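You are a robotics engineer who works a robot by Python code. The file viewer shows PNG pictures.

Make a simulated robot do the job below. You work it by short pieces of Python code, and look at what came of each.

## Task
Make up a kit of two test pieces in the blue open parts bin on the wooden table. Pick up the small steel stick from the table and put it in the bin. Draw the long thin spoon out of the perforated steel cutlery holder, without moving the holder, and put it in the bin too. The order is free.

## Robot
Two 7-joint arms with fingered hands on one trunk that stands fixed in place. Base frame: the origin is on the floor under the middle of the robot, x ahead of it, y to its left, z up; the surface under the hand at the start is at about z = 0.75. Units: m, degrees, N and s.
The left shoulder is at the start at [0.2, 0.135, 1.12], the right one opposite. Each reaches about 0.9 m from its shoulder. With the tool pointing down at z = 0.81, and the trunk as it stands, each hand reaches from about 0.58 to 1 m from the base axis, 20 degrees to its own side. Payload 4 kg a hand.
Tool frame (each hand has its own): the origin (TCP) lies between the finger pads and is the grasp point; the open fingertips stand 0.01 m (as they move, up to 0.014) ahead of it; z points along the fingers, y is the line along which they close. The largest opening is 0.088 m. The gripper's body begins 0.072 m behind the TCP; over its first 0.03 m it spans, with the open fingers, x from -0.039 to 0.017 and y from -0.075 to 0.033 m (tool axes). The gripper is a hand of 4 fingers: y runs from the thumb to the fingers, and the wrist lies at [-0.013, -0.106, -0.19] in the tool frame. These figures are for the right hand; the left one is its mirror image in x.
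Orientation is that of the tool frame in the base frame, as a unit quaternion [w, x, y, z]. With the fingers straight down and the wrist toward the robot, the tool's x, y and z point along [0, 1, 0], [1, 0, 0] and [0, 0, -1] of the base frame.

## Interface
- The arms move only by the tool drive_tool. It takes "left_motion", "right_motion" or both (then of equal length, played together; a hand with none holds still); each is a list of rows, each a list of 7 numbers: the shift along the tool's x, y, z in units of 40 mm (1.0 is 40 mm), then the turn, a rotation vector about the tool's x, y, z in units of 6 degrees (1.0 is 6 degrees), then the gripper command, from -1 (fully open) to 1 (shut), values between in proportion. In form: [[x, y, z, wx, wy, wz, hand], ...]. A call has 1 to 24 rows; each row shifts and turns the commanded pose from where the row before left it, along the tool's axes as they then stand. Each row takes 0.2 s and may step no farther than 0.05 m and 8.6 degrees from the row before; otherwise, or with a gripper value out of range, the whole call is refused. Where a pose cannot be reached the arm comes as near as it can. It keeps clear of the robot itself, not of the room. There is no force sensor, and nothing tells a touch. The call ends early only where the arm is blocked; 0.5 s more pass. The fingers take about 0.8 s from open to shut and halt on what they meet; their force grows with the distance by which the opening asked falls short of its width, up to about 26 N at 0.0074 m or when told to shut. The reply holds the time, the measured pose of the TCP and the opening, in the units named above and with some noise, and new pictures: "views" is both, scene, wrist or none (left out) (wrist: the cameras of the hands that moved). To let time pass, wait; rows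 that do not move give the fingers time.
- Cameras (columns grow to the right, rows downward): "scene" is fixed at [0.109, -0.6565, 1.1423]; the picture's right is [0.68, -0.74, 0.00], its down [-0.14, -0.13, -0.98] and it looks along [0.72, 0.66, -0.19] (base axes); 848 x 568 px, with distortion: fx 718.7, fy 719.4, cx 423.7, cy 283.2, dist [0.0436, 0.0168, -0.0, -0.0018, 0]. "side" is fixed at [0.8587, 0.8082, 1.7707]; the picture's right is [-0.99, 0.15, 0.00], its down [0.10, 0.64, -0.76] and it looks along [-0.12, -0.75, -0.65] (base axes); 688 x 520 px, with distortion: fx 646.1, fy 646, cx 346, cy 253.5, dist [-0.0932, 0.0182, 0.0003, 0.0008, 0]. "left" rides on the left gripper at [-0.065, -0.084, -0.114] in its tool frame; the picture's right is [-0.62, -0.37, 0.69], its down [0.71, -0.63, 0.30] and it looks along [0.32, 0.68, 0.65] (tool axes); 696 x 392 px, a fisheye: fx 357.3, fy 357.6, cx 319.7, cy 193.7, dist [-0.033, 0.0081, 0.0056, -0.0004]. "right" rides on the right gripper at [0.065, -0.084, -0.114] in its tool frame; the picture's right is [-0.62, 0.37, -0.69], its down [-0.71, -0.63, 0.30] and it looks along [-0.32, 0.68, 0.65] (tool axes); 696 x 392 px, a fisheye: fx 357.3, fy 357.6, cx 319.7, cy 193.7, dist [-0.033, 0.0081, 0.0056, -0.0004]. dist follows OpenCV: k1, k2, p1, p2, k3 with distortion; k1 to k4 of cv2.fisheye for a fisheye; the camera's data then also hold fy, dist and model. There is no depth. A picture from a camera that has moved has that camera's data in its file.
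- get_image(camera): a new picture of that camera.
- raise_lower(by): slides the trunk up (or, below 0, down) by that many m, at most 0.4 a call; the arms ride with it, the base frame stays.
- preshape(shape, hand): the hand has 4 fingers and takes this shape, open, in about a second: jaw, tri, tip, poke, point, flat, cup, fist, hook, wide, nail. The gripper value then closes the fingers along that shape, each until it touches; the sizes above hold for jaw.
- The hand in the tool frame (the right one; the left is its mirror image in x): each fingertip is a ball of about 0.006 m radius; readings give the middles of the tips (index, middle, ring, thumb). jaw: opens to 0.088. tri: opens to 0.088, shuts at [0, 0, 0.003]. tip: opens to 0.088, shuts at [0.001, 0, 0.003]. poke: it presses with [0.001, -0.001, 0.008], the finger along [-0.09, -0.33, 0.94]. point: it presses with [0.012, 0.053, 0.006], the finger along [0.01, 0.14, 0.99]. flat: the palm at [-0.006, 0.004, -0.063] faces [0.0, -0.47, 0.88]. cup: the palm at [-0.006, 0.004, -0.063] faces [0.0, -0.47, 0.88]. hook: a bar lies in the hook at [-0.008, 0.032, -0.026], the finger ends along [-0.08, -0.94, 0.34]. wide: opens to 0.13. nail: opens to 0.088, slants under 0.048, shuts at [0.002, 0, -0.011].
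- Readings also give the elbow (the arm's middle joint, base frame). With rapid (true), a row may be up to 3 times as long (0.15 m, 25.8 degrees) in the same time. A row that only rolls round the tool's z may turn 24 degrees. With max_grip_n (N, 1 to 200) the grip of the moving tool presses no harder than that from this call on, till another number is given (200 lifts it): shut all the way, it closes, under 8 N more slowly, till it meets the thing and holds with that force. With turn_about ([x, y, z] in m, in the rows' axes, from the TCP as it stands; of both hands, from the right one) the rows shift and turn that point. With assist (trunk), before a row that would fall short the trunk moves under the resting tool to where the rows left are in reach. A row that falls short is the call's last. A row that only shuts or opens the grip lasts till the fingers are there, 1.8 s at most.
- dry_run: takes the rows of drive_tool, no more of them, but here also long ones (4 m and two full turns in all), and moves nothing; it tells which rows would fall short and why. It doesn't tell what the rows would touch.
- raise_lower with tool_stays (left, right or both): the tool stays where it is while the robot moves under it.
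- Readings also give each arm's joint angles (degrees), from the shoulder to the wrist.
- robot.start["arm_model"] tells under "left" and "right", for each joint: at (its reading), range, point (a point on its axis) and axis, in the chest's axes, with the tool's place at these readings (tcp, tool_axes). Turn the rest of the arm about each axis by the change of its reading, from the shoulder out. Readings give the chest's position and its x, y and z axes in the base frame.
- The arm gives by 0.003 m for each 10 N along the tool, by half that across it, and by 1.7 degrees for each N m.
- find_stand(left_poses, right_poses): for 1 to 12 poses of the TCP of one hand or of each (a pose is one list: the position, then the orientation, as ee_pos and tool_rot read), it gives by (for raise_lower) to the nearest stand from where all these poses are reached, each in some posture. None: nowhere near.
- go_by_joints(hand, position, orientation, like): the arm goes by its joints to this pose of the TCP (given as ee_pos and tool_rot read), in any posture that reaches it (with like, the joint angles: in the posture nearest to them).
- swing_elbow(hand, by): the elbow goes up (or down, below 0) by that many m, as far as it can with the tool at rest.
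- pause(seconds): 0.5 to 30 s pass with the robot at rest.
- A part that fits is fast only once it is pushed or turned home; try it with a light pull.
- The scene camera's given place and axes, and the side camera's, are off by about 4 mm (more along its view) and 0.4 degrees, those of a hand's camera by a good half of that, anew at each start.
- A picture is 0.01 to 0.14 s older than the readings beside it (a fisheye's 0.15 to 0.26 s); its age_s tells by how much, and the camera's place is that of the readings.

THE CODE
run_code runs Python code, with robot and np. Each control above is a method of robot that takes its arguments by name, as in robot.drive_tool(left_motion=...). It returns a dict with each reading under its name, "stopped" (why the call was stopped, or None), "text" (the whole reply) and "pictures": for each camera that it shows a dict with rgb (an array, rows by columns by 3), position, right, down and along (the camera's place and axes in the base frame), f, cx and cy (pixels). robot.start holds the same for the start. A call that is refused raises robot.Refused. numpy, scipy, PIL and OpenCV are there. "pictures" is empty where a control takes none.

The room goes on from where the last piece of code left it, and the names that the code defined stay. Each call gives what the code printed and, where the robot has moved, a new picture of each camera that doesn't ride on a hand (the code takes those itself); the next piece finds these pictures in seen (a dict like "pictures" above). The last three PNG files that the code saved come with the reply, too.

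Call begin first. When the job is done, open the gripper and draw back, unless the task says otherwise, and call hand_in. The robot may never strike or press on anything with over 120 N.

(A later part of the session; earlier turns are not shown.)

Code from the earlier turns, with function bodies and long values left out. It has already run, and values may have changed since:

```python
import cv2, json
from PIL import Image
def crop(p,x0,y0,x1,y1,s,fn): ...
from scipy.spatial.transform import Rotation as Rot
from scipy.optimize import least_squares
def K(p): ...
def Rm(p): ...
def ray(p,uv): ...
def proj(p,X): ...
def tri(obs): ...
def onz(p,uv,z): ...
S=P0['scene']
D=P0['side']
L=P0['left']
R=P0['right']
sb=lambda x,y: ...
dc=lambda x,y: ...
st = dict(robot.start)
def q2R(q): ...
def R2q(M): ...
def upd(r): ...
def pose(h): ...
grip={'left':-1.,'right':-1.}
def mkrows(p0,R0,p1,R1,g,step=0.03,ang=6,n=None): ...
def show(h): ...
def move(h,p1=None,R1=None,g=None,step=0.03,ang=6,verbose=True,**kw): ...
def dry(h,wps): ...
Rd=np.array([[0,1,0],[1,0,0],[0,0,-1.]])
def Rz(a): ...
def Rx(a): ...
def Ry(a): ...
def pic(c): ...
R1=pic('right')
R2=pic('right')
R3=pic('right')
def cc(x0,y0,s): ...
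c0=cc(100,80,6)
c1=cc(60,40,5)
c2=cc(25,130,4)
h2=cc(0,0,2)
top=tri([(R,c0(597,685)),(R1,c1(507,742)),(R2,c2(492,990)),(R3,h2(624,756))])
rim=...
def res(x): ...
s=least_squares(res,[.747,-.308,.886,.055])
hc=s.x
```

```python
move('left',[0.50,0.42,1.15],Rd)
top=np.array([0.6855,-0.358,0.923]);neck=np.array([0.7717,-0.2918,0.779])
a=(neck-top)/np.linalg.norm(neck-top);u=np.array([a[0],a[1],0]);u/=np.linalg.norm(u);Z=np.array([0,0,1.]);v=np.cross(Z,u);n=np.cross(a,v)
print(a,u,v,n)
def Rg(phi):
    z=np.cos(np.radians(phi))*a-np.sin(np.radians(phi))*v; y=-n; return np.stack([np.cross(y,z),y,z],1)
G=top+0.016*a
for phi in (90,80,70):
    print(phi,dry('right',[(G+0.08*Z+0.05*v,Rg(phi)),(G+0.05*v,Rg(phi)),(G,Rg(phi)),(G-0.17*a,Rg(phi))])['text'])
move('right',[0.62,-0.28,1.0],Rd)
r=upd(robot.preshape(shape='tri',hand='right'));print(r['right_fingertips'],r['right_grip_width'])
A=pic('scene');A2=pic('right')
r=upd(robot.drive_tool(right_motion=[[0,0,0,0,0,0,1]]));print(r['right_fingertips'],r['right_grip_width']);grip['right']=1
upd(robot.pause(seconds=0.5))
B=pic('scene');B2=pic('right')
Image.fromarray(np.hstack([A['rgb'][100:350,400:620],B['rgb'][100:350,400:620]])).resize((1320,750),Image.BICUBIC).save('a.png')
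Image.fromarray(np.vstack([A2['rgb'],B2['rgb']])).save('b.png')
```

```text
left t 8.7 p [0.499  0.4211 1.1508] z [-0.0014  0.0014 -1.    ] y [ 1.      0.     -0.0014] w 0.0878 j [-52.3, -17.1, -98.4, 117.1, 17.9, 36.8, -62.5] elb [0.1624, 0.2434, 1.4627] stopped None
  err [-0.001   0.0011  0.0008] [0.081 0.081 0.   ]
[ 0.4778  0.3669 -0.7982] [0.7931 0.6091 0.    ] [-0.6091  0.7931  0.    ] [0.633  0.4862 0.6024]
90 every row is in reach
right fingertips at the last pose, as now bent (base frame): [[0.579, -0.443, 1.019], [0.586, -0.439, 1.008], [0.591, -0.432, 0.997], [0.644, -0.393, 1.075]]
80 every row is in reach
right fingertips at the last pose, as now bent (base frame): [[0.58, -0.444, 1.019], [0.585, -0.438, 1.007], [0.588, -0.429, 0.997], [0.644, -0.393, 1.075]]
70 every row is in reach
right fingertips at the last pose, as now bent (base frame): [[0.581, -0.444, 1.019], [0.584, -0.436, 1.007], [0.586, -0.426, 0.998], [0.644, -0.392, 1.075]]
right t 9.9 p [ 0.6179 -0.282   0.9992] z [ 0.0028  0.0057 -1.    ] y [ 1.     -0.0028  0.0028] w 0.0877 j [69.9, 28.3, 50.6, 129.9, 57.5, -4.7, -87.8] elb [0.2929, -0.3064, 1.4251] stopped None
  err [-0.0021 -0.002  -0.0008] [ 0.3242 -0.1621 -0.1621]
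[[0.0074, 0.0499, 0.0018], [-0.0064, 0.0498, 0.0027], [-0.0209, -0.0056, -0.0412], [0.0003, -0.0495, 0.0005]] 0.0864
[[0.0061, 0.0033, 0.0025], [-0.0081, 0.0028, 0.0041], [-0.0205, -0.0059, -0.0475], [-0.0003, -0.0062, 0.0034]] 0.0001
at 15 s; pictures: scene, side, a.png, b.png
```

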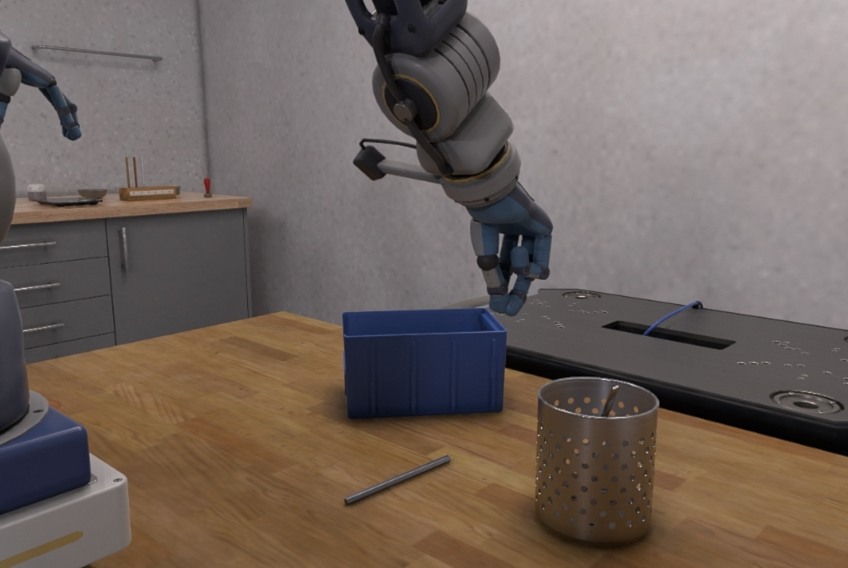

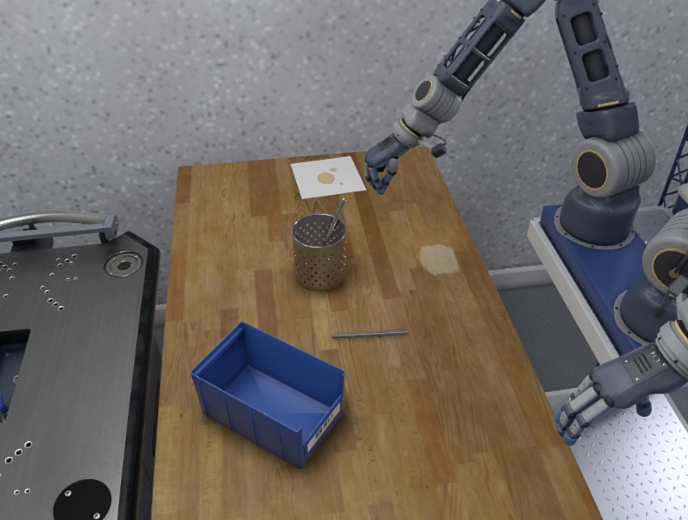

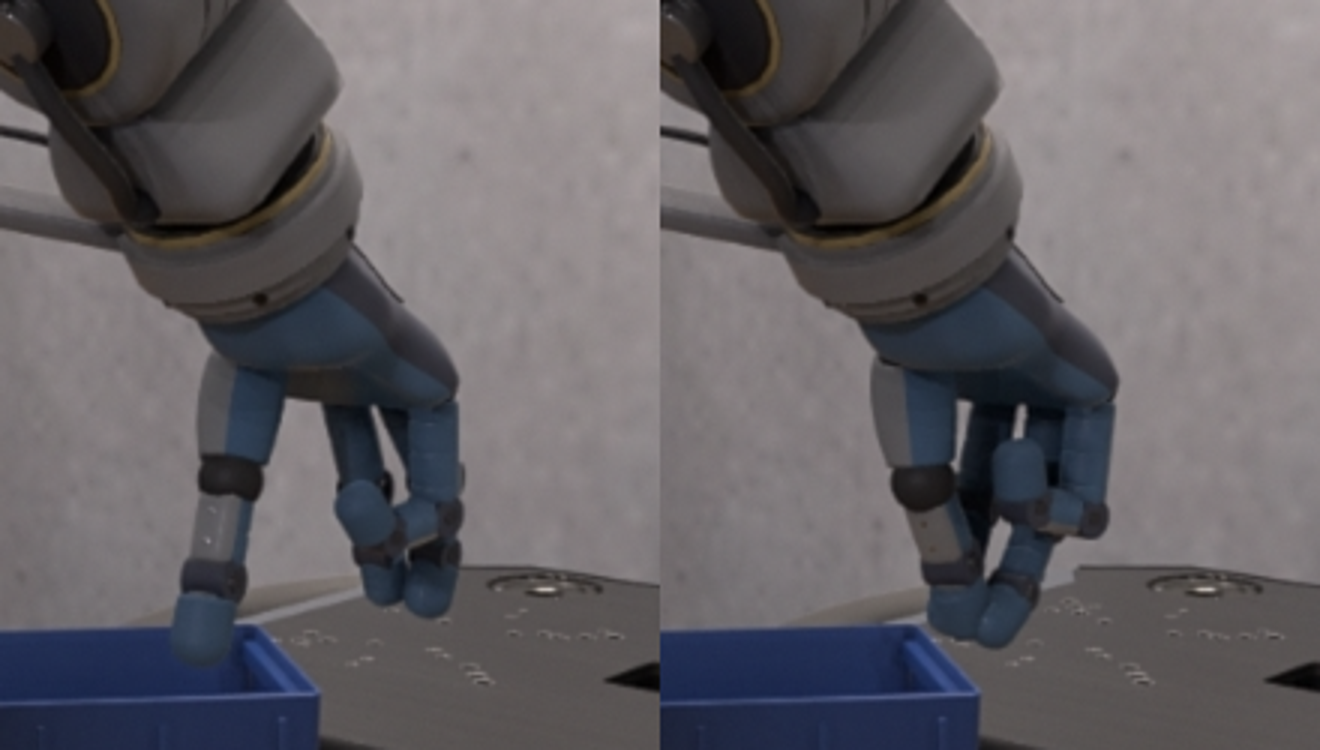

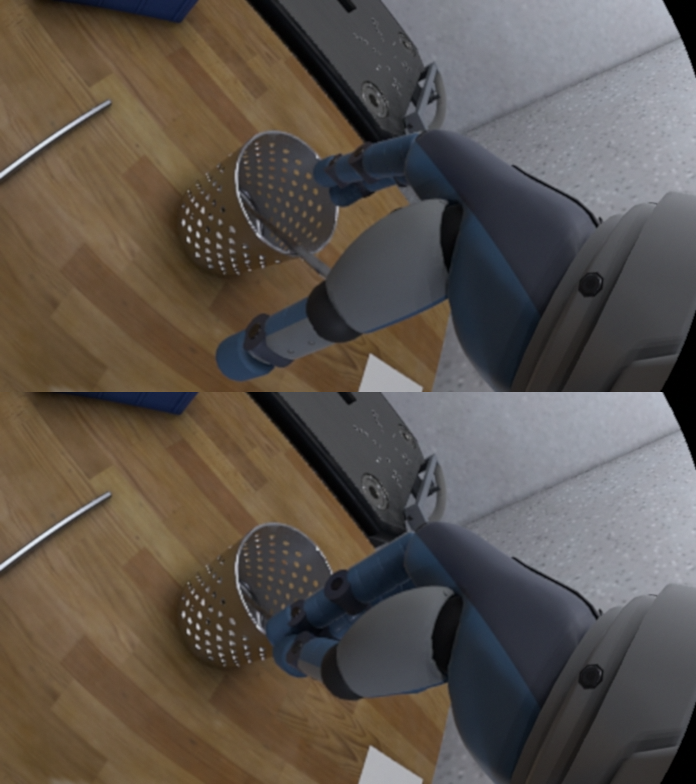

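```python
b1,b2,b3,b4=np.array([0.9235,-0.0653]),np.array([1.0171,0.0476]),np.array([0.8412,0.1913]),np.array([0.7512,0.0861])
bc=(b1+b2+b3+b4)/4; e1=(b1+b2-b3-b4)/2; BL=np.linalg.norm(e1); e1/=BL; e2=np.array([-e1[1],e1[0]]); BW=((b2+b3-b1-b4)/2)@e2
e1=np.r_[e1,0];e2=np.r_[e2,0];bc=np.r_[bc,0]
print(bc,e1,e2,BL,BW)
print('front wall top',tri([(D,dc(492,1060)),(L,(360,212))]),onz(D,dc(645,860),0.82))
def Rb(tilt,pitch=0,yaw=0):
    M=np.stack([-e1,e2,-Z],1)
    return Rz(yaw)@M@Rx(tilt)@np.eye(3) if pitch==0 else Rz(yaw)@M@Ry(pitch)@Rx(tilt)
for t in (0,15,25):
    M=Rb(t); print(t,'wrist',(M@[-.013,-.106,-.19])@np.stack([e1,e2,Z],1),'cam',(M@[.065,-.084,-.114])@np.stack([e1,e2,Z],1))
Pb=bc-0.085*e1+0.775*Z
print(dry('right',[(G+0.08*Z+0.05*v,Rg(88)),(G,Rg(88)),(G-0.17*a,Rg(88)),([0.72,-0.1,1.05],Rb(20)),(Pb+0.2*Z,Rb(20)),(Pb,Rb(20))])['text'])
upd(robot.drive_tool(right_motion=[[0,0,0,0,0,0,0.15]]));grip['right']=0.15
move('right',G+0.08*Z+0.05*v,Rg(88))
print(st['right_fingertips'])
R4=pic('right'); Image.fromarray(R4['rgb']).resize((1392,784),Image.BICUBIC).save('b.png')
```

```text
[0.8832 0.0649 0.    ] [ 0.7629 -0.6465  0.    ] [0.6465 0.7629 0.    ] 0.2282144002906039 0.14254444486665177
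front wall top (array([0.8365, 0.1852, 0.8199]), array([0.001, 0.001])) [0.7559 0.0919 0.82  ]
0 wrist [ 0.013 -0.106  0.19 ] cam [-0.065 -0.084  0.114]
15 wrist [ 0.013  -0.0532  0.211 ] cam [-0.065  -0.0516  0.1319]
25 wrist [ 0.013  -0.0158  0.217 ] cam [-0.065  -0.028   0.1388]
right hand would fall short: row 1 (row 1: joint 4 at its end (1 is at the shoulder); short by 0.03 m and 108.0 degrees; another posture of the arm reaches the last pose; with assist the robot looks for a place from which the rows are in reach)
right fingertips at the last pose, as now bent (base frame): [[0.811, 0.124, 0.773], [0.823, 0.115, 0.773], [0.841, 0.116, 0.824], [0.818, 0.121, 0.775]]
right t 20.4 p [ 0.6474 -0.2945  0.9903] z [ 0.9256 -0.0973 -0.3657] y [-0.0551 -0.9907  0.1242] w 0.0356 j [73.7, 101.2, 76.2, 143.4, -4.3, -114.2, -14.4] elb [0.3361, -0.464, 1.0398] stopped None
  err [-0.0153  0.018   0.0001] [-30.6952  38.9899  51.489 ]
[[0.0076, 0.0259, 0.0041], [-0.007, 0.025, 0.003], [-0.021, -0.0062, -0.047], [0.0005, -0.0245, 0.0026]]
at 20 s; pictures: scene, side, b.png
```

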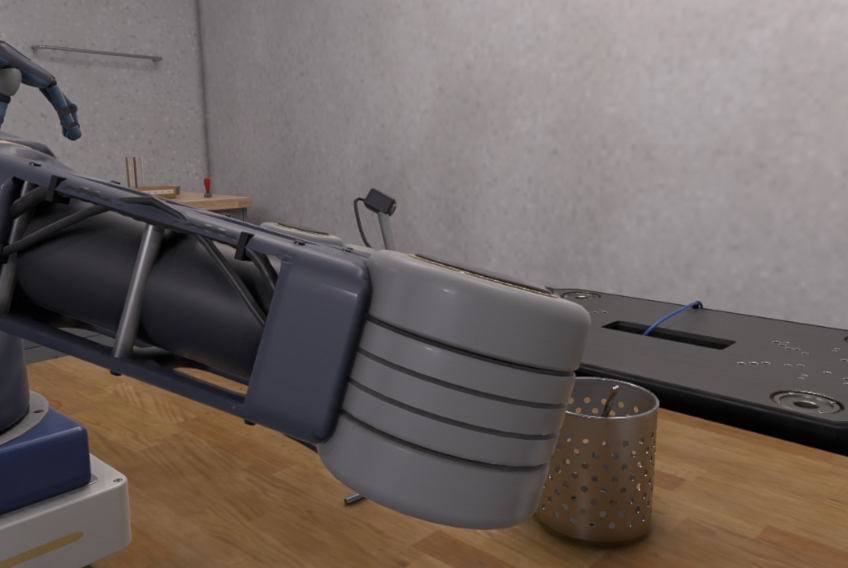

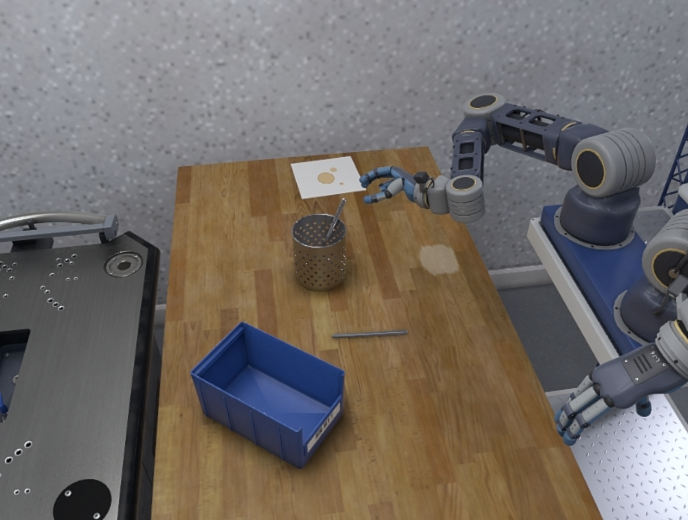

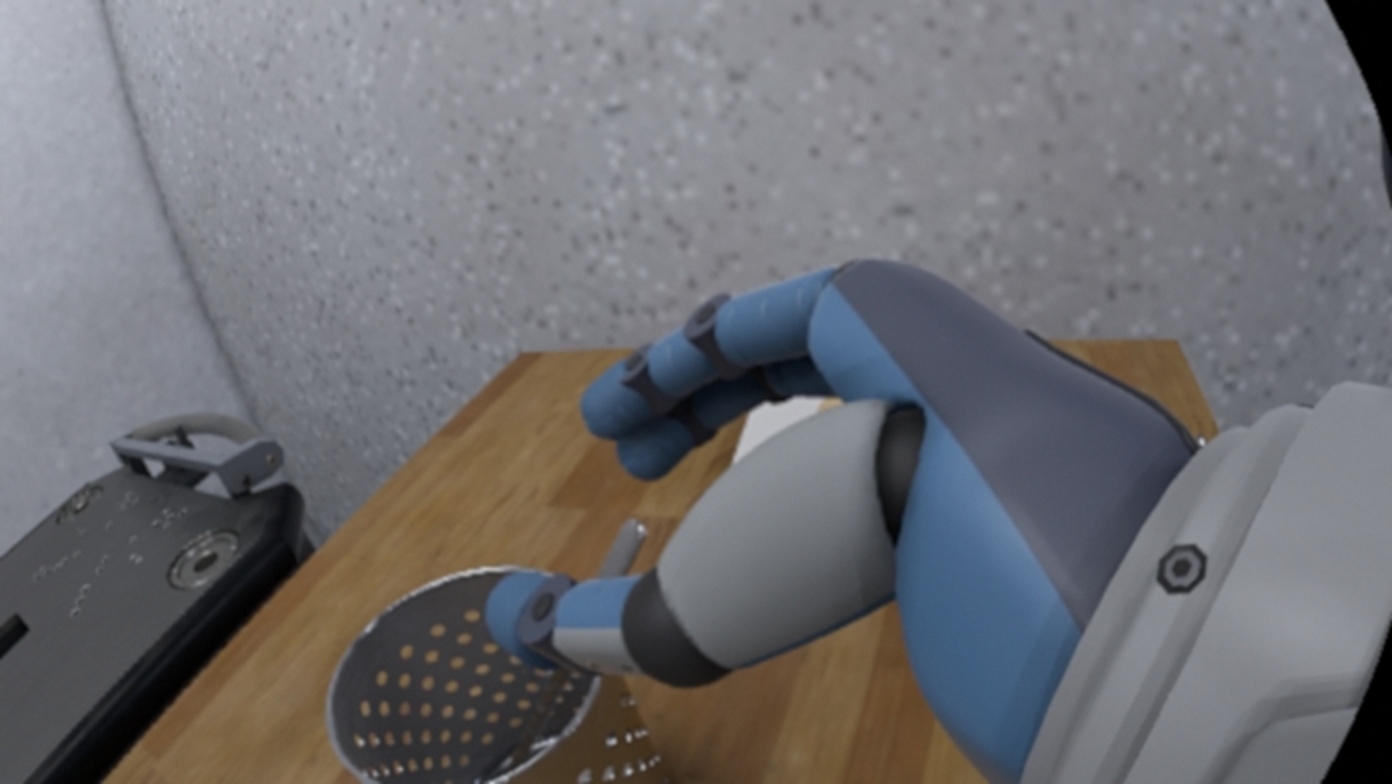

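```python
AM=robot.start['arm_model']
def fk(h,q,dz=0,full=False):
    m=AM[h];T=np.eye(4);pts=[]
    for i in range(7):
        ax=np.array(m['axis'][i]);ax=ax/np.linalg.norm(ax);pt=np.array(m['point'][i])
        pts.append(T[:3,:3]@pt+T[:3,3])
        Ri=Rot.from_rotvec(ax*np.radians(q[i]-m['at'][i])).as_matrix()
        Ti=np.eye(4);Ti[:3,:3]=Ri;Ti[:3,3]=pt-Ri@pt;T=T@Ti
    C=np.array(st['chest axes']).T;c=np.array(st['chest position'])+[0,0,dz]
    p=C@(T[:3,:3]@np.array(m['tcp'])+T[:3,3])+c;M=C@T[:3,:3]@np.array(m['tool_axes']).T
    if full: return p,M,np.array(pts)@C.T+c
    return p,M
print(fk('right',st['right_joint angles']),pose('right'))
def ik(h,p,M,q0,dz=0,w=0.002,margin=3):
    rg=np.array(AM[h]['range']);lo=rg[:,0]+margin;hi=rg[:,1]-margin
    q0=np.clip(q0,lo+.01,hi-.01)
    def f(q):
        pp,MM=fk(h,q,dz); return np.r_[(pp-p)*100,Rot.from_matrix(MM@M.T).as_rotvec()*20,w*(q-q0)]
    s=least_squares(f,q0,bounds=(lo,hi),max_nfev=60);return s.x,np.linalg.norm(s.fun[:6])
rng=np.random.default_rng(0)
def allik(h,p,M,N=25,dz=0):
    rg=np.array(AM[h]['range']);out=[]
    for i in range(N):
        q,e=ik(h,p,M,rng.uniform(rg[:,0],rg[:,1])*.8,dz,w=0.0003)
        if e<0.05: out.append((min(np.min(q-rg[:,0]),np.min(rg[:,1]-q)),q,fk(h,q,dz,True)[2][3]))
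    out.sort(key=lambda t:-t[0]);return out
for nm,p,M in [('grasp',G,Rg(88)),('bin',Pb,Rb(20))]:
    print(nm)
    for m,q,el in allik('right',p,M): print(round(m),q.round(0),el.round(2))
print(st['chest position'])
```

```text
(array([ 0.6455, -0.295 ,  0.9894]), array([[ 0.3749, -0.0557,  0.9254],
       [ 0.0945, -0.9907, -0.0979],
       [ 0.9222,  0.1241, -0.3661]])) (array([ 0.6474, -0.2945,  0.9903]), array([[ 0.3744, -0.0551,  0.9256],
       [ 0.0948, -0.9907, -0.0973],
       [ 0.9224,  0.1242, -0.3657]]))
grasp
42 [  4.  60.   3. 105. -94.  68. -76.] [ 0.53 -0.16  1.27]
42 [  4.  60.   4. 105. -94.  69. -76.] [ 0.53 -0.16  1.27]
42 [  4.  60.   3. 105. -94.  68. -76.] [ 0.53 -0.15  1.27]
42 [  0.  60.  -2. 105. -92.  65. -76.] [ 0.53 -0.14  1.27]
42 [-13.  62. -18. 105. -83.  52. -77.] [ 0.53 -0.07  1.26]
42 [-14.  62. -19. 105. -82.  51. -77.] [ 0.53 -0.07  1.26]
42 [-16.  63. -22. 105. 100. -49. 103.] [ 0.53 -0.06  1.25]
42 [-13.  62. -18. 105.  97. -52. 103.] [ 0.53 -0.07  1.26]
42 [ -9.  61. -14. 105.  95. -55. 104.] [ 0.53 -0.09  1.26]
42 [ -4.  60.  -7. 105.  91. -61. 104.] [ 0.53 -0.12  1.27]
42 [  2.  60.   0. 105.  87. -66. 104.] [ 0.53 -0.14  1.27]
37 [ 14.  61.  16. 105.  80. -78. 103.] [ 0.53 -0.21  1.26]
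36 [ 15.  61.  17. 105.  79. -79. 103.] [ 0.53 -0.21  1.26]
34 [ 17.  62.  19. 105.  78. -81. 102.] [ 0.52 -0.22  1.26]
32 [  19.   63.   23.  105. -104.   83.  -78.] [ 0.52 -0.23  1.25]
28 [  23.   64.   27.  105. -106.   87.  -79.] [ 0.52 -0.25  1.25]
9 [ -50.  109.  -81.  105. -119.  -31.   -5.] [0.45 0.1  1.  ]
3 [  42.   81.   55.  105.   53. -112.   88.] [ 0.49 -0.36  1.16]
bin
38 [-18.  80.   5.  45.   6.  41. -35.] [ 0.54 -0.02  1.14]
38 [-22.  80.  -5.  45.  19.  41. -41.] [ 0.54 -0.    1.14]
35 [-10.  83.  29.  45. -27.  42. -21.] [ 0.55 -0.06  1.13]
35 [ -9.  83.  31.  45. -30.  43. -20.] [ 0.55 -0.06  1.13]
35 [-31.  83. -31.  45.  52.  48. -53.] [0.52 0.03 1.13]
34 [ -8.  84.  34.  45. -34.  43. -18.] [ 0.55 -0.06  1.13]
34 [ -8.  84.  35.  45. -36.  44. -18.] [ 0.56 -0.06  1.12]
31 [ -5.  87.  45.  45. -48.  46. -13.] [ 0.56 -0.08  1.11]
30 [ -36.   88.  -50.   45. -106.  -55.  122.] [0.51 0.06 1.11]
30 [ -37.   88.  -52.   45. -105.  -55.  122.] [0.51 0.06 1.11]
29 [ -37.   89.  -55.   45. -101.  -57.  121.] [0.5  0.06 1.1 ]
28 [ -37.   90.  -55.   45. -101.  -57.  121.] [0.5  0.06 1.1 ]
27 [ -2.  91.  61.  45. -67.  52.  -9.] [ 0.56 -0.09  1.09]
17 [ -26.   81.  -15.   45. -147.  -43.  133.] [0.53 0.01 1.14]
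9 [ -7.  85.  37.  45. 143. -44. 163.] [ 0.56 -0.07  1.12]
5 [-11.  82.  24.  45. 159. -42. 156.] [ 0.55 -0.05  1.13]
4 [ -4.  87.  48.  45. 129. -47. 168.] [ 0.56 -0.08  1.11]
3 [-12.  82.  23.  45. 161. -41. 156.] [ 0.55 -0.05  1.13]
[0.2012, -0.0008, 1.1183]
at 20 s; pictures: none, as the robot has not moved
```

```python
p,M=pose('right')
d=dry('right',[(p+[0.01,0,0.14],M)]);print(d['text'],d.keys())
if d['text'].startswith('every row'):
    move('right',p+[0.01,0,0.14],M)
Pup=G+0.2*Z+0.05*v
q1,e=ik('right',Pup,Rg(88),np.array([4,60,3,105,-94,68,-76.]));print(q1,e)
q0=np.array(st['right_joint angles'])
for t in np.linspace(0,1,9):
    pp,MM,pts=fk('right',q0+(q1-q0)*t,full=True);print(pp,pts[3],pts[5])
```

```text
every row is in reach
right fingertips at the last pose, as now bent (base frame): [[0.663, -0.319, 1.137], [0.657, -0.32, 1.125], [0.607, -0.286, 1.126], [0.662, -0.27, 1.125]] dict_keys(['stopped', 'text', 'every row is in reach', 'right fingertips at the last pose, as now bent (base frame)', 'pictures'])
right t 21.8 p [ 0.6593 -0.2929  1.1275] z [ 0.9253 -0.0962 -0.3667] y [-0.0533 -0.9907  0.1252] w 0.0356 j [72.6, 74.0, 93.7, 142.6, 30.2, -109.6, -3.1] elb [0.3368, -0.4545, 1.2215] stopped None
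  err [ 0.0019  0.0016 -0.0028] [-0.0564  0.0717  0.0933]
[  2.7085  29.7237   7.8557 117.0348 -81.9473  72.712  -95.2413] 0.0005608715436858267
[ 0.6592 -0.293   1.1271] [ 0.3395 -0.4537  1.2218] [ 0.4846 -0.1709  1.1718]
[ 0.7202 -0.1765  1.1063] [ 0.3822 -0.421   1.2482] [ 0.5076 -0.1448  1.1411]
[ 0.7277 -0.0632  1.0638] [ 0.4162 -0.3821  1.2741] [ 0.5251 -0.1255  1.1134]
[0.6919 0.0105 0.9979] [ 0.4404 -0.339   1.2995] [ 0.5401 -0.1138  1.0925]
[0.6402 0.017  0.9253] [ 0.4543 -0.294   1.3243] [ 0.5551 -0.1084  1.0816]
[ 0.605  -0.0457  0.877 ] [ 0.4577 -0.2494  1.3485] [ 0.5713 -0.1074  1.0831]
[ 0.6053 -0.1503  0.8855] [ 0.4511 -0.2073  1.3719] [ 0.5884 -0.108   1.0984]
[ 0.634  -0.2524  0.9669] [ 0.4353 -0.1701  1.3942] [ 0.6045 -0.1085  1.1275]
[ 0.6627 -0.3125  1.1102] [ 0.4115 -0.1396  1.4149] [ 0.6168 -0.108   1.1692]
at 22 s; pictures: scene, side
```

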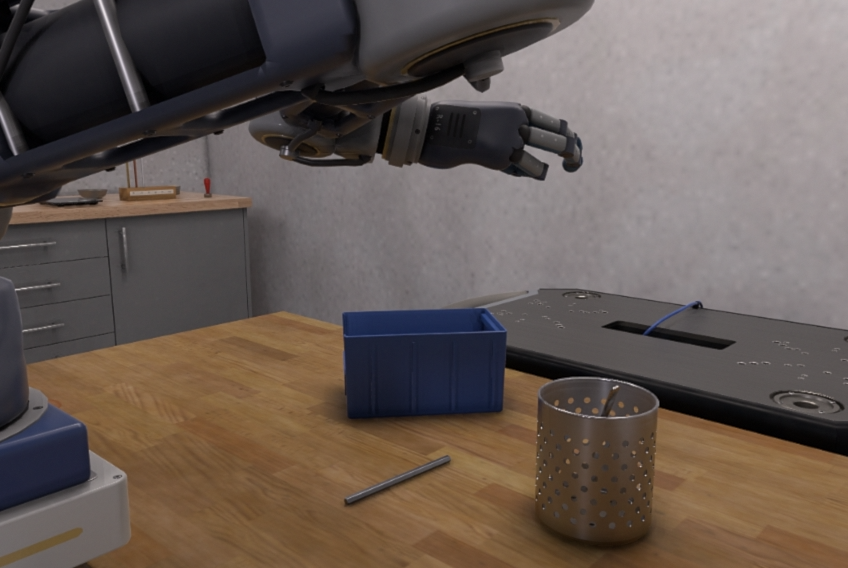

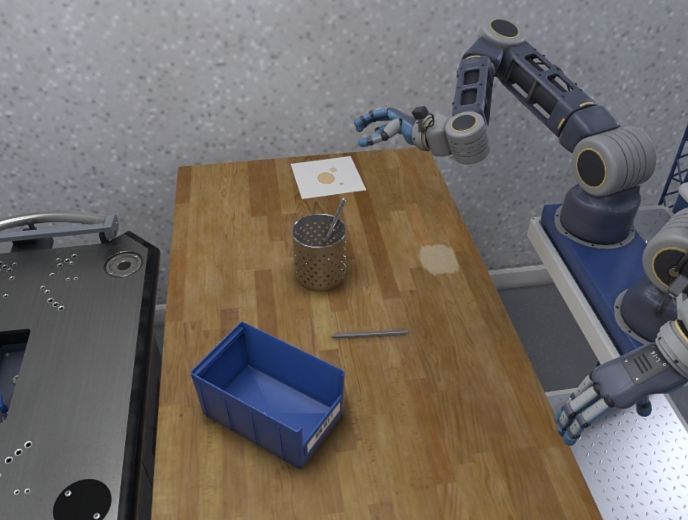

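```python
def gj(h,p,M,q):
    r=upd(robot.go_by_joints(hand=h,position=[float(x) for x in p],orientation=R2q(M),like=[float(x) for x in q]));show(h);return r
way=[];qp=q0
for t in (0.25,0.5,0.75,1.0):
    qi=q0+(q1-q0)*t;pp,MM=fk('right',qi)
    pp=np.array([max(pp[0],0.66),min(pp[1],-0.1),1.11])
    qq,e=ik('right',pp,MM,qi)
    zs=[fk('right',qp+(qq-qp)*s)[0][2] for s in np.linspace(0,1,9)]
    print(pp,qq.round(0),e,min(zs));way.append((pp,MM,qq,e,min(zs)));qp=qq
if all(w[3]<0.05 and w[4]>1.05 for w in way):
    for pp,MM,qq,_,_ in way: gj('right',pp,MM,qq)
```

```text
[ 0.7277 -0.1     1.11  ] [ 65.  57.  79. 136.   5. -54. -25.] 0.00037970600650251733 1.1099983419825934
[ 0.66 -0.1   1.11] [  35.   16.   25.  119. -113.  -44.   52.] 0.004656884737855836 1.1070593490408458
[ 0.66   -0.1503  1.11  ] [  34.   25.   49.  102.  -25.   62. -101.] 0.0011492303136275497 1.1099843707799468
[ 0.6627 -0.3125  1.11  ] [  3.  30.   8. 117. -82.  73. -95.] 8.894224312295467e-07 1.0783355444127731
right t 23.8 p [ 0.7278 -0.0994  1.1106] z [ 0.6467  0.4457 -0.619 ] y [ 0.7604 -0.3134  0.5689] w 0.0356 j [64.5, 55.2, 78.3, 135.5, 5.7, -53.5, -23.7] elb [0.3627, -0.3915, 1.3194] stopped None
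right t 27.2 p [ 0.6604 -0.0993  1.1099] z [ 0.2636  0.1421 -0.9541] y [0.4357 0.8649 0.2492] w 0.0356 j [34.4, 15.7, 24.2, 118.8, -112.6, -44.0, 52.0] elb [0.3156, -0.1981, 1.4557] stopped None
right t 31.5 p [ 0.6604 -0.151   1.1107] z [ 0.3786 -0.5359 -0.7547] y [-0.4255  0.6233 -0.6561] w 0.0356 j [34.1, 24.6, 49.0, 101.8, -24.9, 61.7, -100.9] elb [0.3574, -0.2063, 1.4396] stopped None
right t 33.5 p [ 0.6624 -0.3132  1.1103] z [ 0.6238 -0.781  -0.0292] y [-0.6347 -0.4845 -0.602 ] w 0.0356 j [2.5, 29.6, 7.6, 117.0, -81.8, 72.5, -95.3] elb [0.4114, -0.1388, 1.4133] stopped None
at 34 s; pictures: scene, side
```

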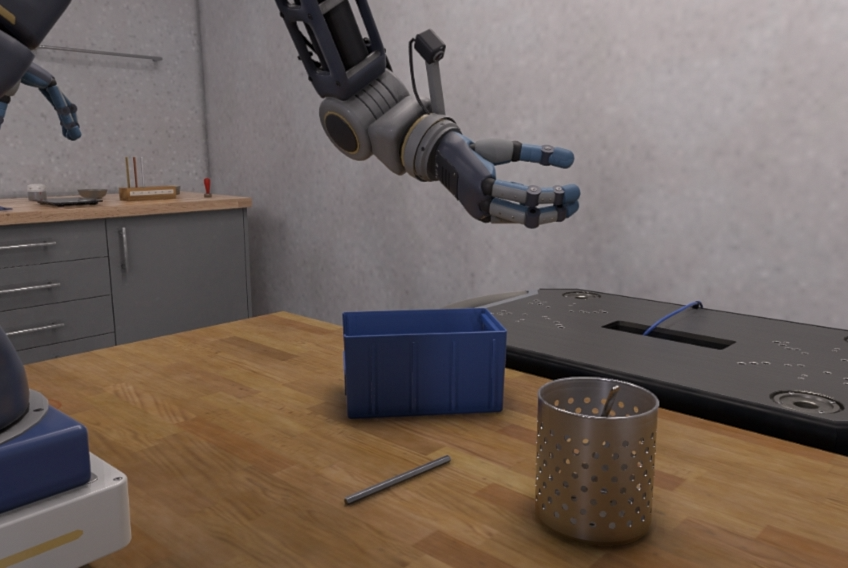

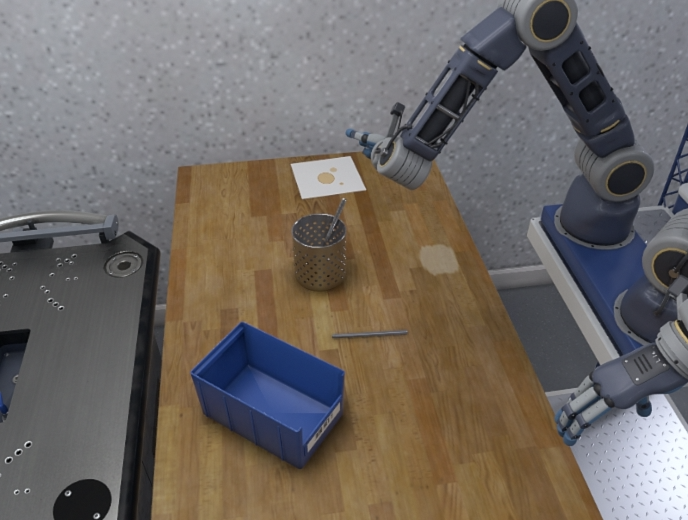

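```python
def go(h,p1=None,R1=None,**kw):
    p0,R0=pose(h)
    p1=p0 if p1 is None else np.array(p1,float);R1=R0 if R1 is None else R1
    d=dry(h,[(p1,R1)])
    if not d['text'].startswith('every row'): raise RuntimeError(d['text'])
    return move(h,p1,R1,**kw)
print(dry('right',[(G+0.05*v,Rg(88)),(G,Rg(88)),(G-0.05*a+0.13*Z,Rg(88)),([0.72,-0.1,1.05],Rb(20)),(Pb+0.2*Z,Rb(20)),(Pb,Rb(20))])['text'])
go('right',G+0.04*v+0.04*Z,Rg(88))
R5=pic('right')
go('right',G+0.035*v+0.004*n,Rg(88),step=0.015)
R6=pic('right');S6=pic('scene')
def mark(p,X,x0,y0,x1,y1,s):
    im=np.array(Image.fromarray(p['rgb'][y0:y1,x0:x1]).resize(((x1-x0)*s,(y1-y0)*s),Image.BICUBIC))
    if X is not None:
        for uv in proj(p,np.array(X)):
            cv2.circle(im,(int(round((uv[0]-x0+.5)*s-.5)),int(round((uv[1]-y0+.5)*s-.5))),3,(255,0,0),-1)
    return im
def tips(h):
    p,M=pose(h);return np.array(st[h+'_fingertips'])@M.T+p
pts=[top,top+0.016*a,top+0.048*a]
Image.fromarray(mark(R5,pts,180,160,400,392,4)).save('a.png')
Image.fromarray(mark(R6,pts+list(tips('right')),180,160,400,392,4)).save('b.png')
Image.fromarray(mark(S6,pts+list(tips('right')),480,320,680,470,5)).save('c.png')
```

```text
every row is in reach
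right fingertips at the last pose, as now bent (base frame): [[0.827, 0.142, 0.762], [0.838, 0.133, 0.763], [0.841, 0.115, 0.821], [0.802, 0.102, 0.78]]
right t 35.2 p [ 0.668  -0.3193  0.9492] z [ 0.6238 -0.781  -0.0292] y [-0.6347 -0.4845 -0.602 ] w 0.0356 j [0.5, 52.4, 3.8, 113.8, -90.3, 69.5, -74.7] elb [0.5063, -0.1331, 1.3119] stopped None
  err [-0.0008  0.0011 -0.001 ] [ 0.0411  0.0691 -0.113 ]
right t 36.3 p [ 0.6758 -0.3227  0.9132] z [ 0.6295 -0.7766 -0.0248] y [-0.6299 -0.4914 -0.6015] w 0.0356 j [0.1, 58.4, 2.8, 109.9, -91.8, 69.1, -72.3] elb [0.526, -0.1337, 1.2789] stopped None
  err [ 0.0014 -0.0003  0.0006] [-0.1836 -0.0543  0.2994]
at 36 s; pictures: scene, side, a.png, b.png, c.png
```

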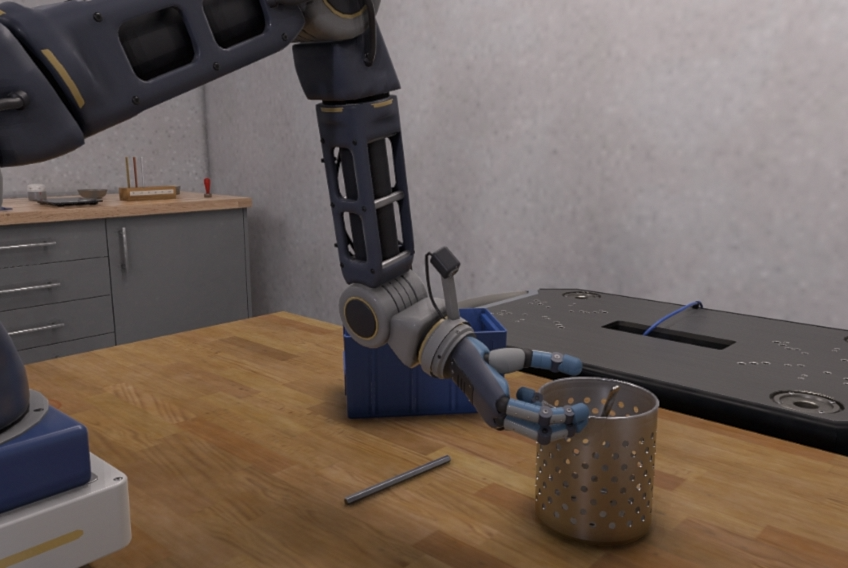

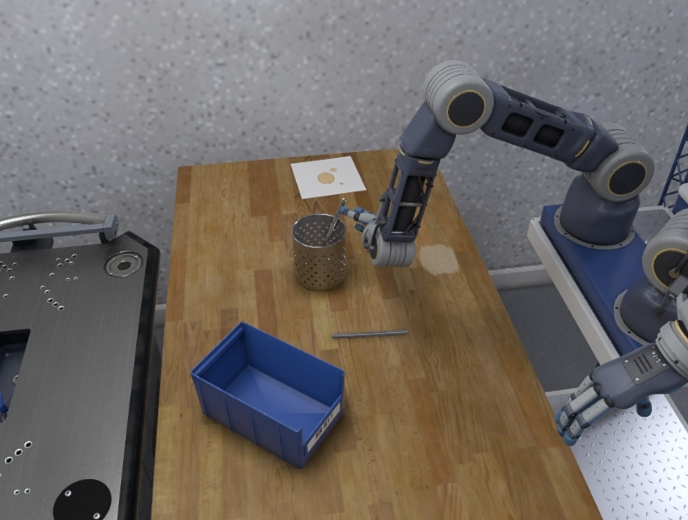

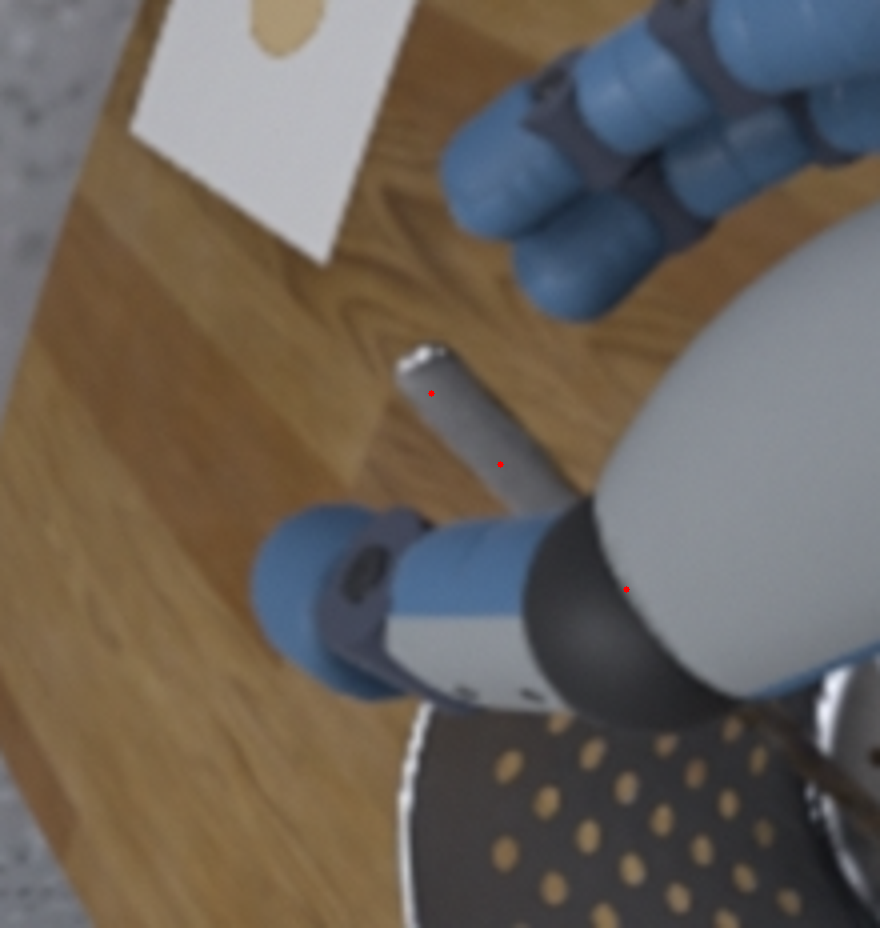

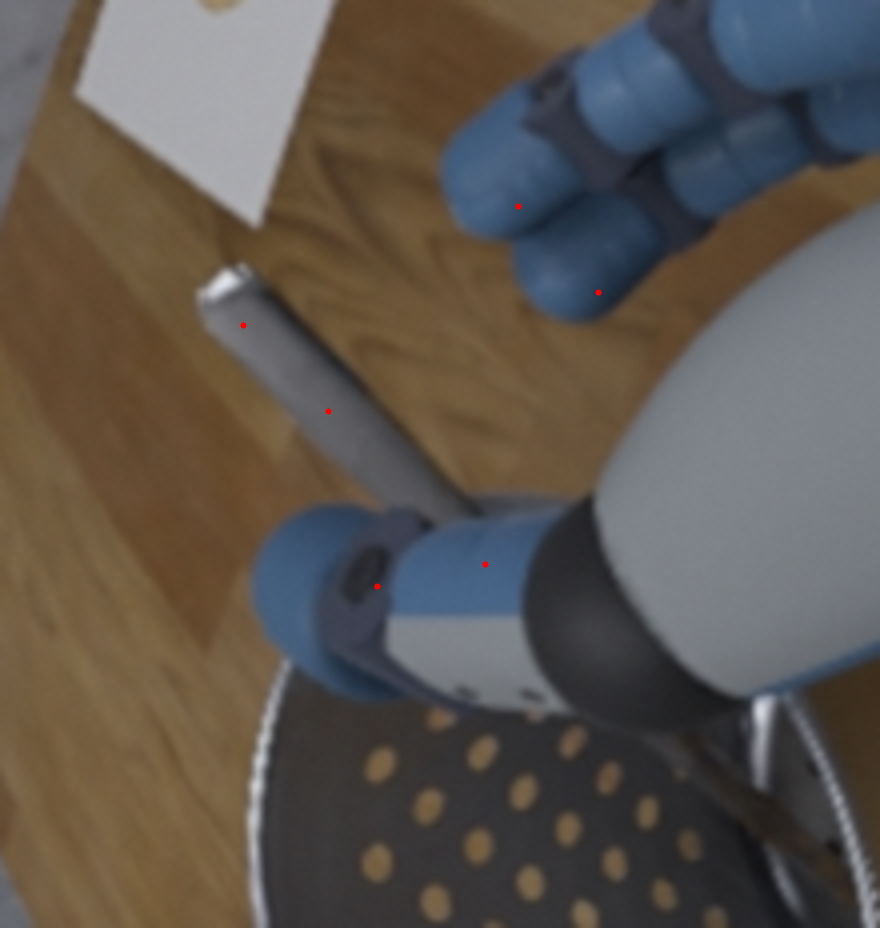

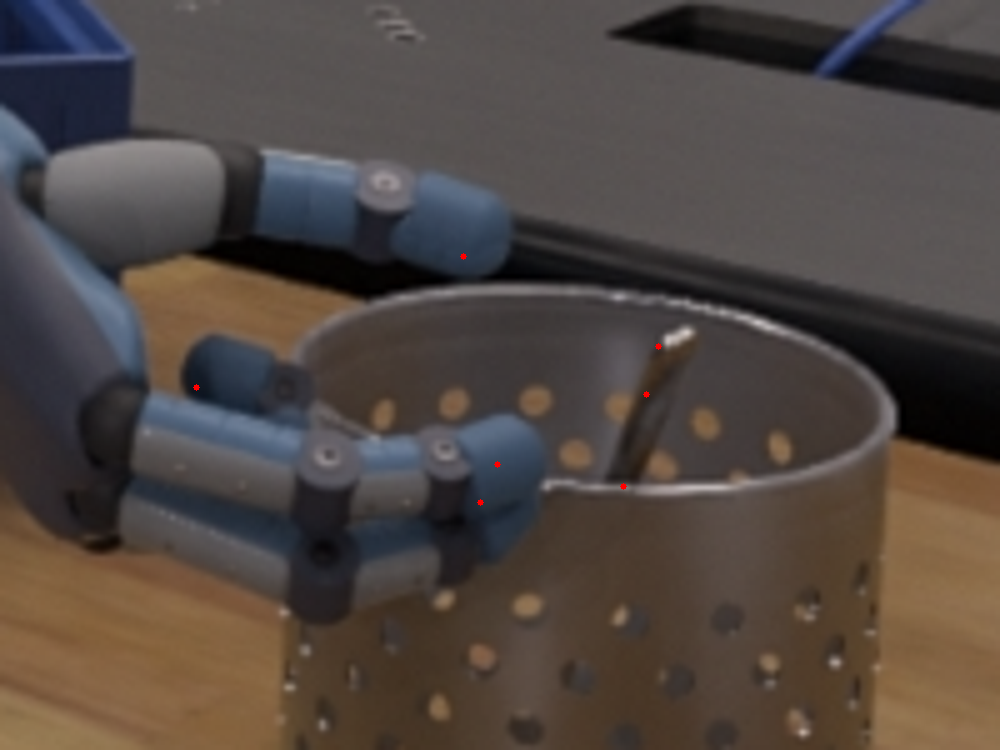

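```python
c5=cc(180,160,4)
print(tri([(R1,c1(507,742)),(R2,c2(492,990)),(R3,h2(624,756)),(R4,h2(636,528)),(R5,c5(420,358)),(R6,c5(224,282))]))
print(tri([(R4,h2(636,528)),(R5,c5(420,358)),(R6,c5(224,282))]))
G=top+0.013*a
go('right',G+0.018*v+0.003*n,Rg(88),step=0.01)
R7=pic('right')
go('right',G+0.003*v+0.003*n,Rg(88),step=0.008)
R8=pic('right');S8=pic('scene');D8=pic('side')
Image.fromarray(np.hstack([mark(R7,None,220,180,380,340,4),mark(R8,None,220,180,380,340,4)])).save('a.png')
Image.fromarray(mark(D8,None,290,170,400,260,8)).save('b.png')
Image.fromarray(mark(S8,None,520,330,680,450,6)).save('c.png')
```

```text
(array([ 0.6829, -0.3575,  0.9271]), array([0.0006, 0.0048, 0.0021, 0.0021, 0.0026, 0.0026]))
(array([ 0.6784, -0.3521,  0.933 ]), array([0.0017, 0.0006, 0.0012]))
right t 37.0 p [ 0.683  -0.3374  0.9143] z [ 0.6279 -0.7779 -0.0247] y [-0.63   -0.4894 -0.603 ] w 0.0356 j [1.3, 58.6, 1.9, 108.5, -92.7, 67.9, -73.7] elb [0.5289, -0.1416, 1.2751] stopped None
  err [ 0.0004  0.0001 -0.0001] [-0.1142 -0.1435  0.1833]
right t 37.8 p [ 0.6916 -0.3509  0.9146] z [ 0.6204 -0.7835 -0.0346] y [-0.6398 -0.4801 -0.6002] w 0.0356 j [2.6, 59.0, 1.5, 106.0, -92.5, 66.9, -76.4] elb [0.5309, -0.145, 1.2752] stopped None
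  err [-0.0002 -0.0015  0.0002] [ 0.2061  0.3609 -0.3519]
at 38 s; pictures: scene, side, a.png, b.png, c.png
```

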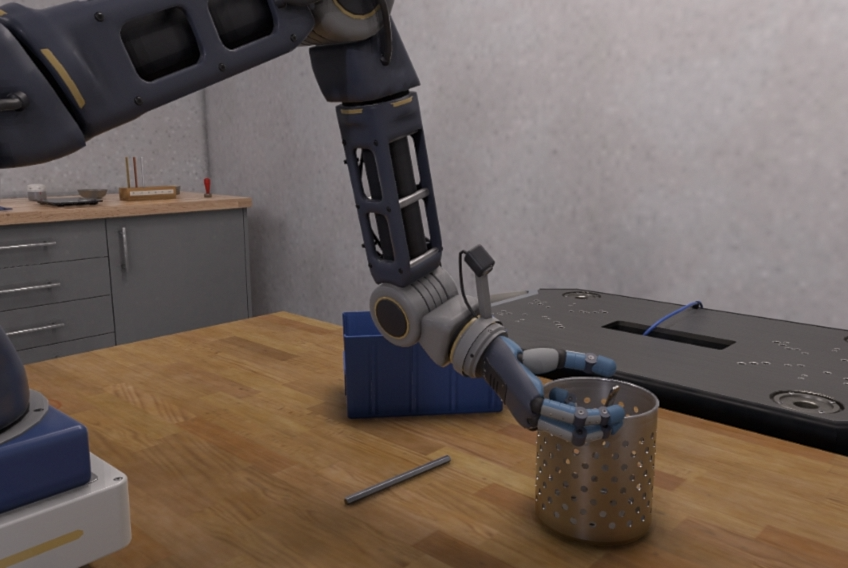

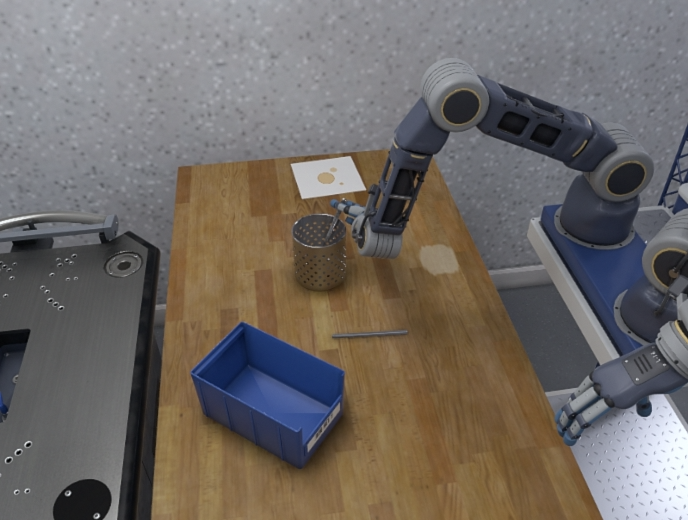

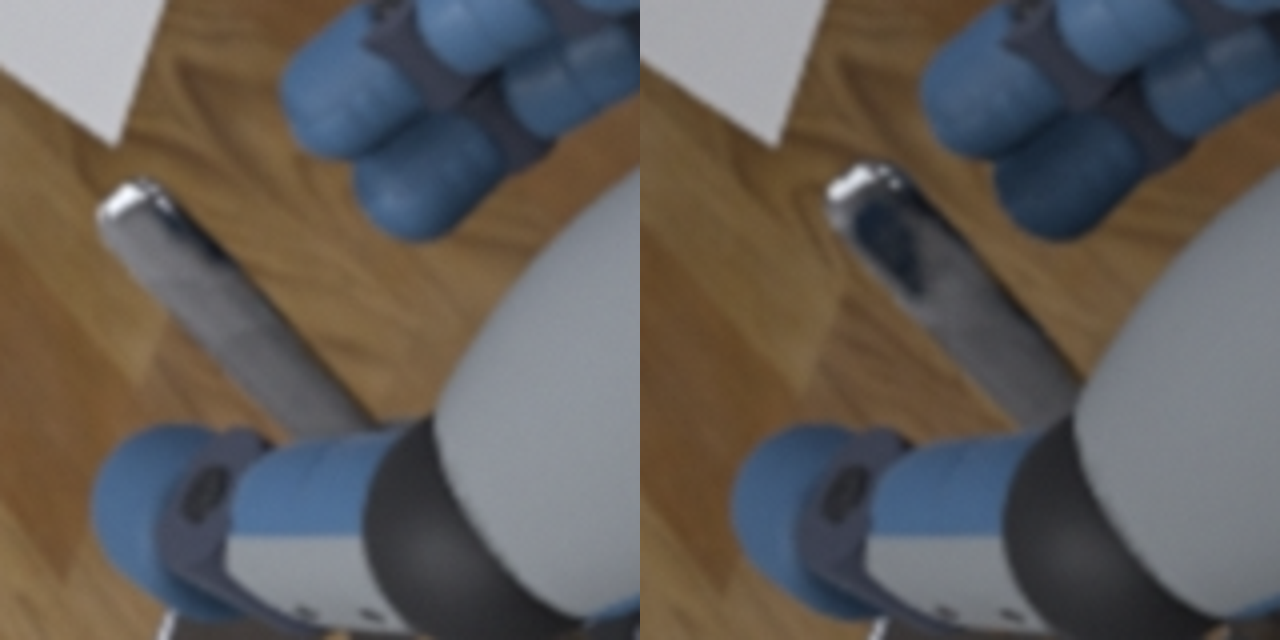

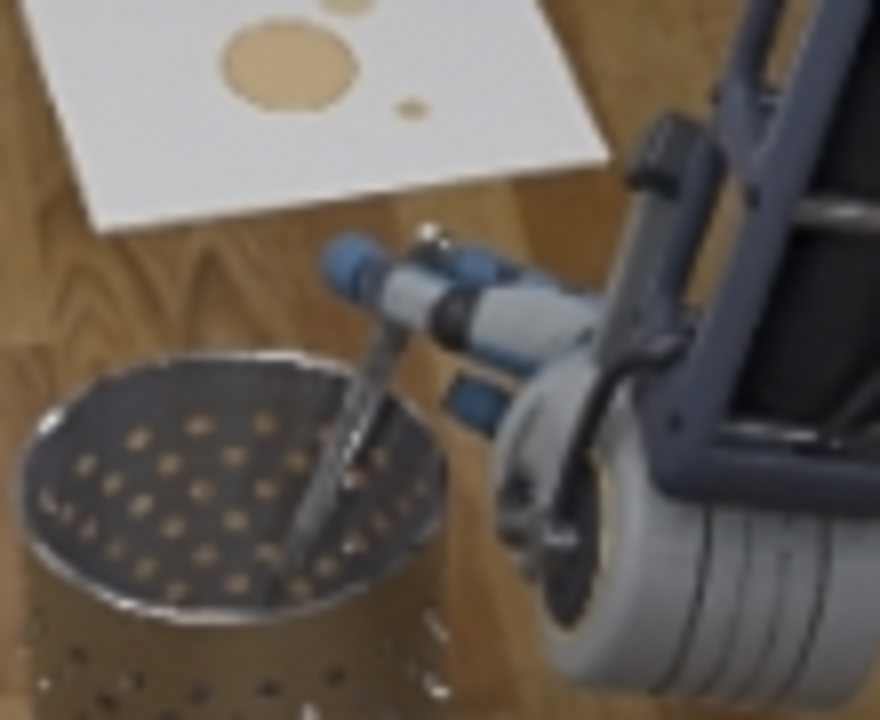

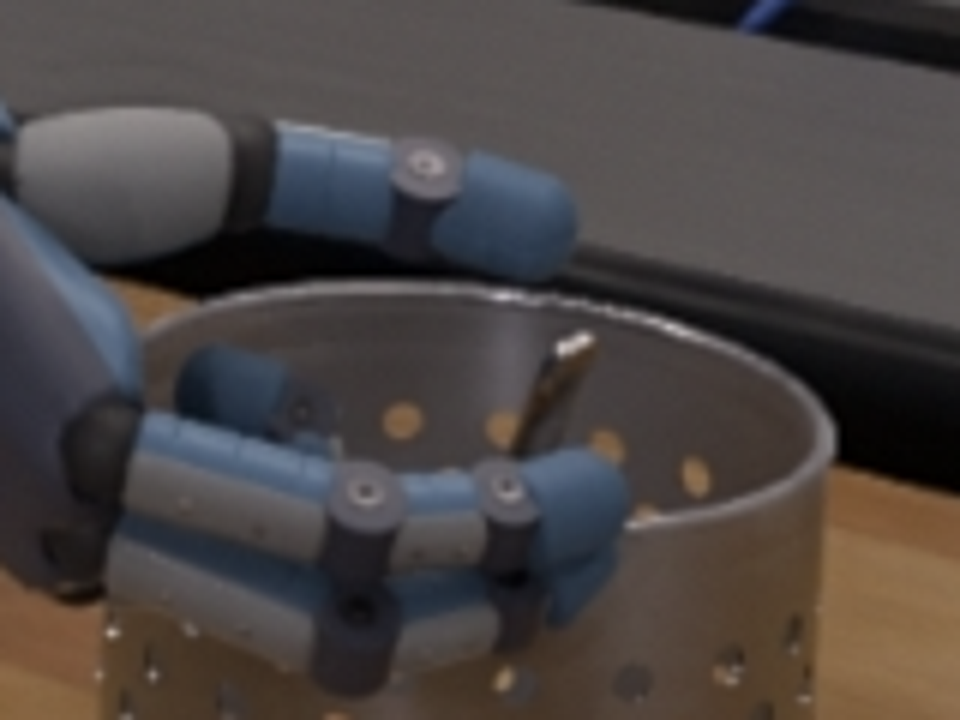

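```python
def setg(h,g,n=1,**kw):
    grip[h]=g
    r=upd(robot.drive_tool(**{h+'_motion':[[0,0,0,0,0,0,g]]*n},**kw));print('w',st[h+'_grip_width'],st[h+'_fingertips'],r['stopped']);return r
setg('right',0.45);setg('right',0.7)
upd(robot.pause(seconds=0.5))
R9=pic('right');S9=pic('scene');D9=pic('side')
Image.fromarray(mark(R9,None,220,180,380,340,5)).save('a.png')
Image.fromarray(mark(D9,None,290,170,400,260,8)).save('b.png')
Image.fromarray(mark(S9,None,520,330,680,450,6)).save('c.png')
```

```text
w 0.0247 [[0.0065, 0.0175, 0.0027], [-0.0072, 0.0166, 0.0037], [-0.021, -0.0062, -0.047], [0.0006, -0.0165, 0.0008]] None
w 0.0131 [[0.0076, 0.0114, 0.0025], [-0.0076, 0.0112, 0.0024], [-0.021, -0.0062, -0.047], [0.0004, -0.0099, 0.0014]] None
at 41 s; pictures: scene, side, a.png, b.png, c.png
```

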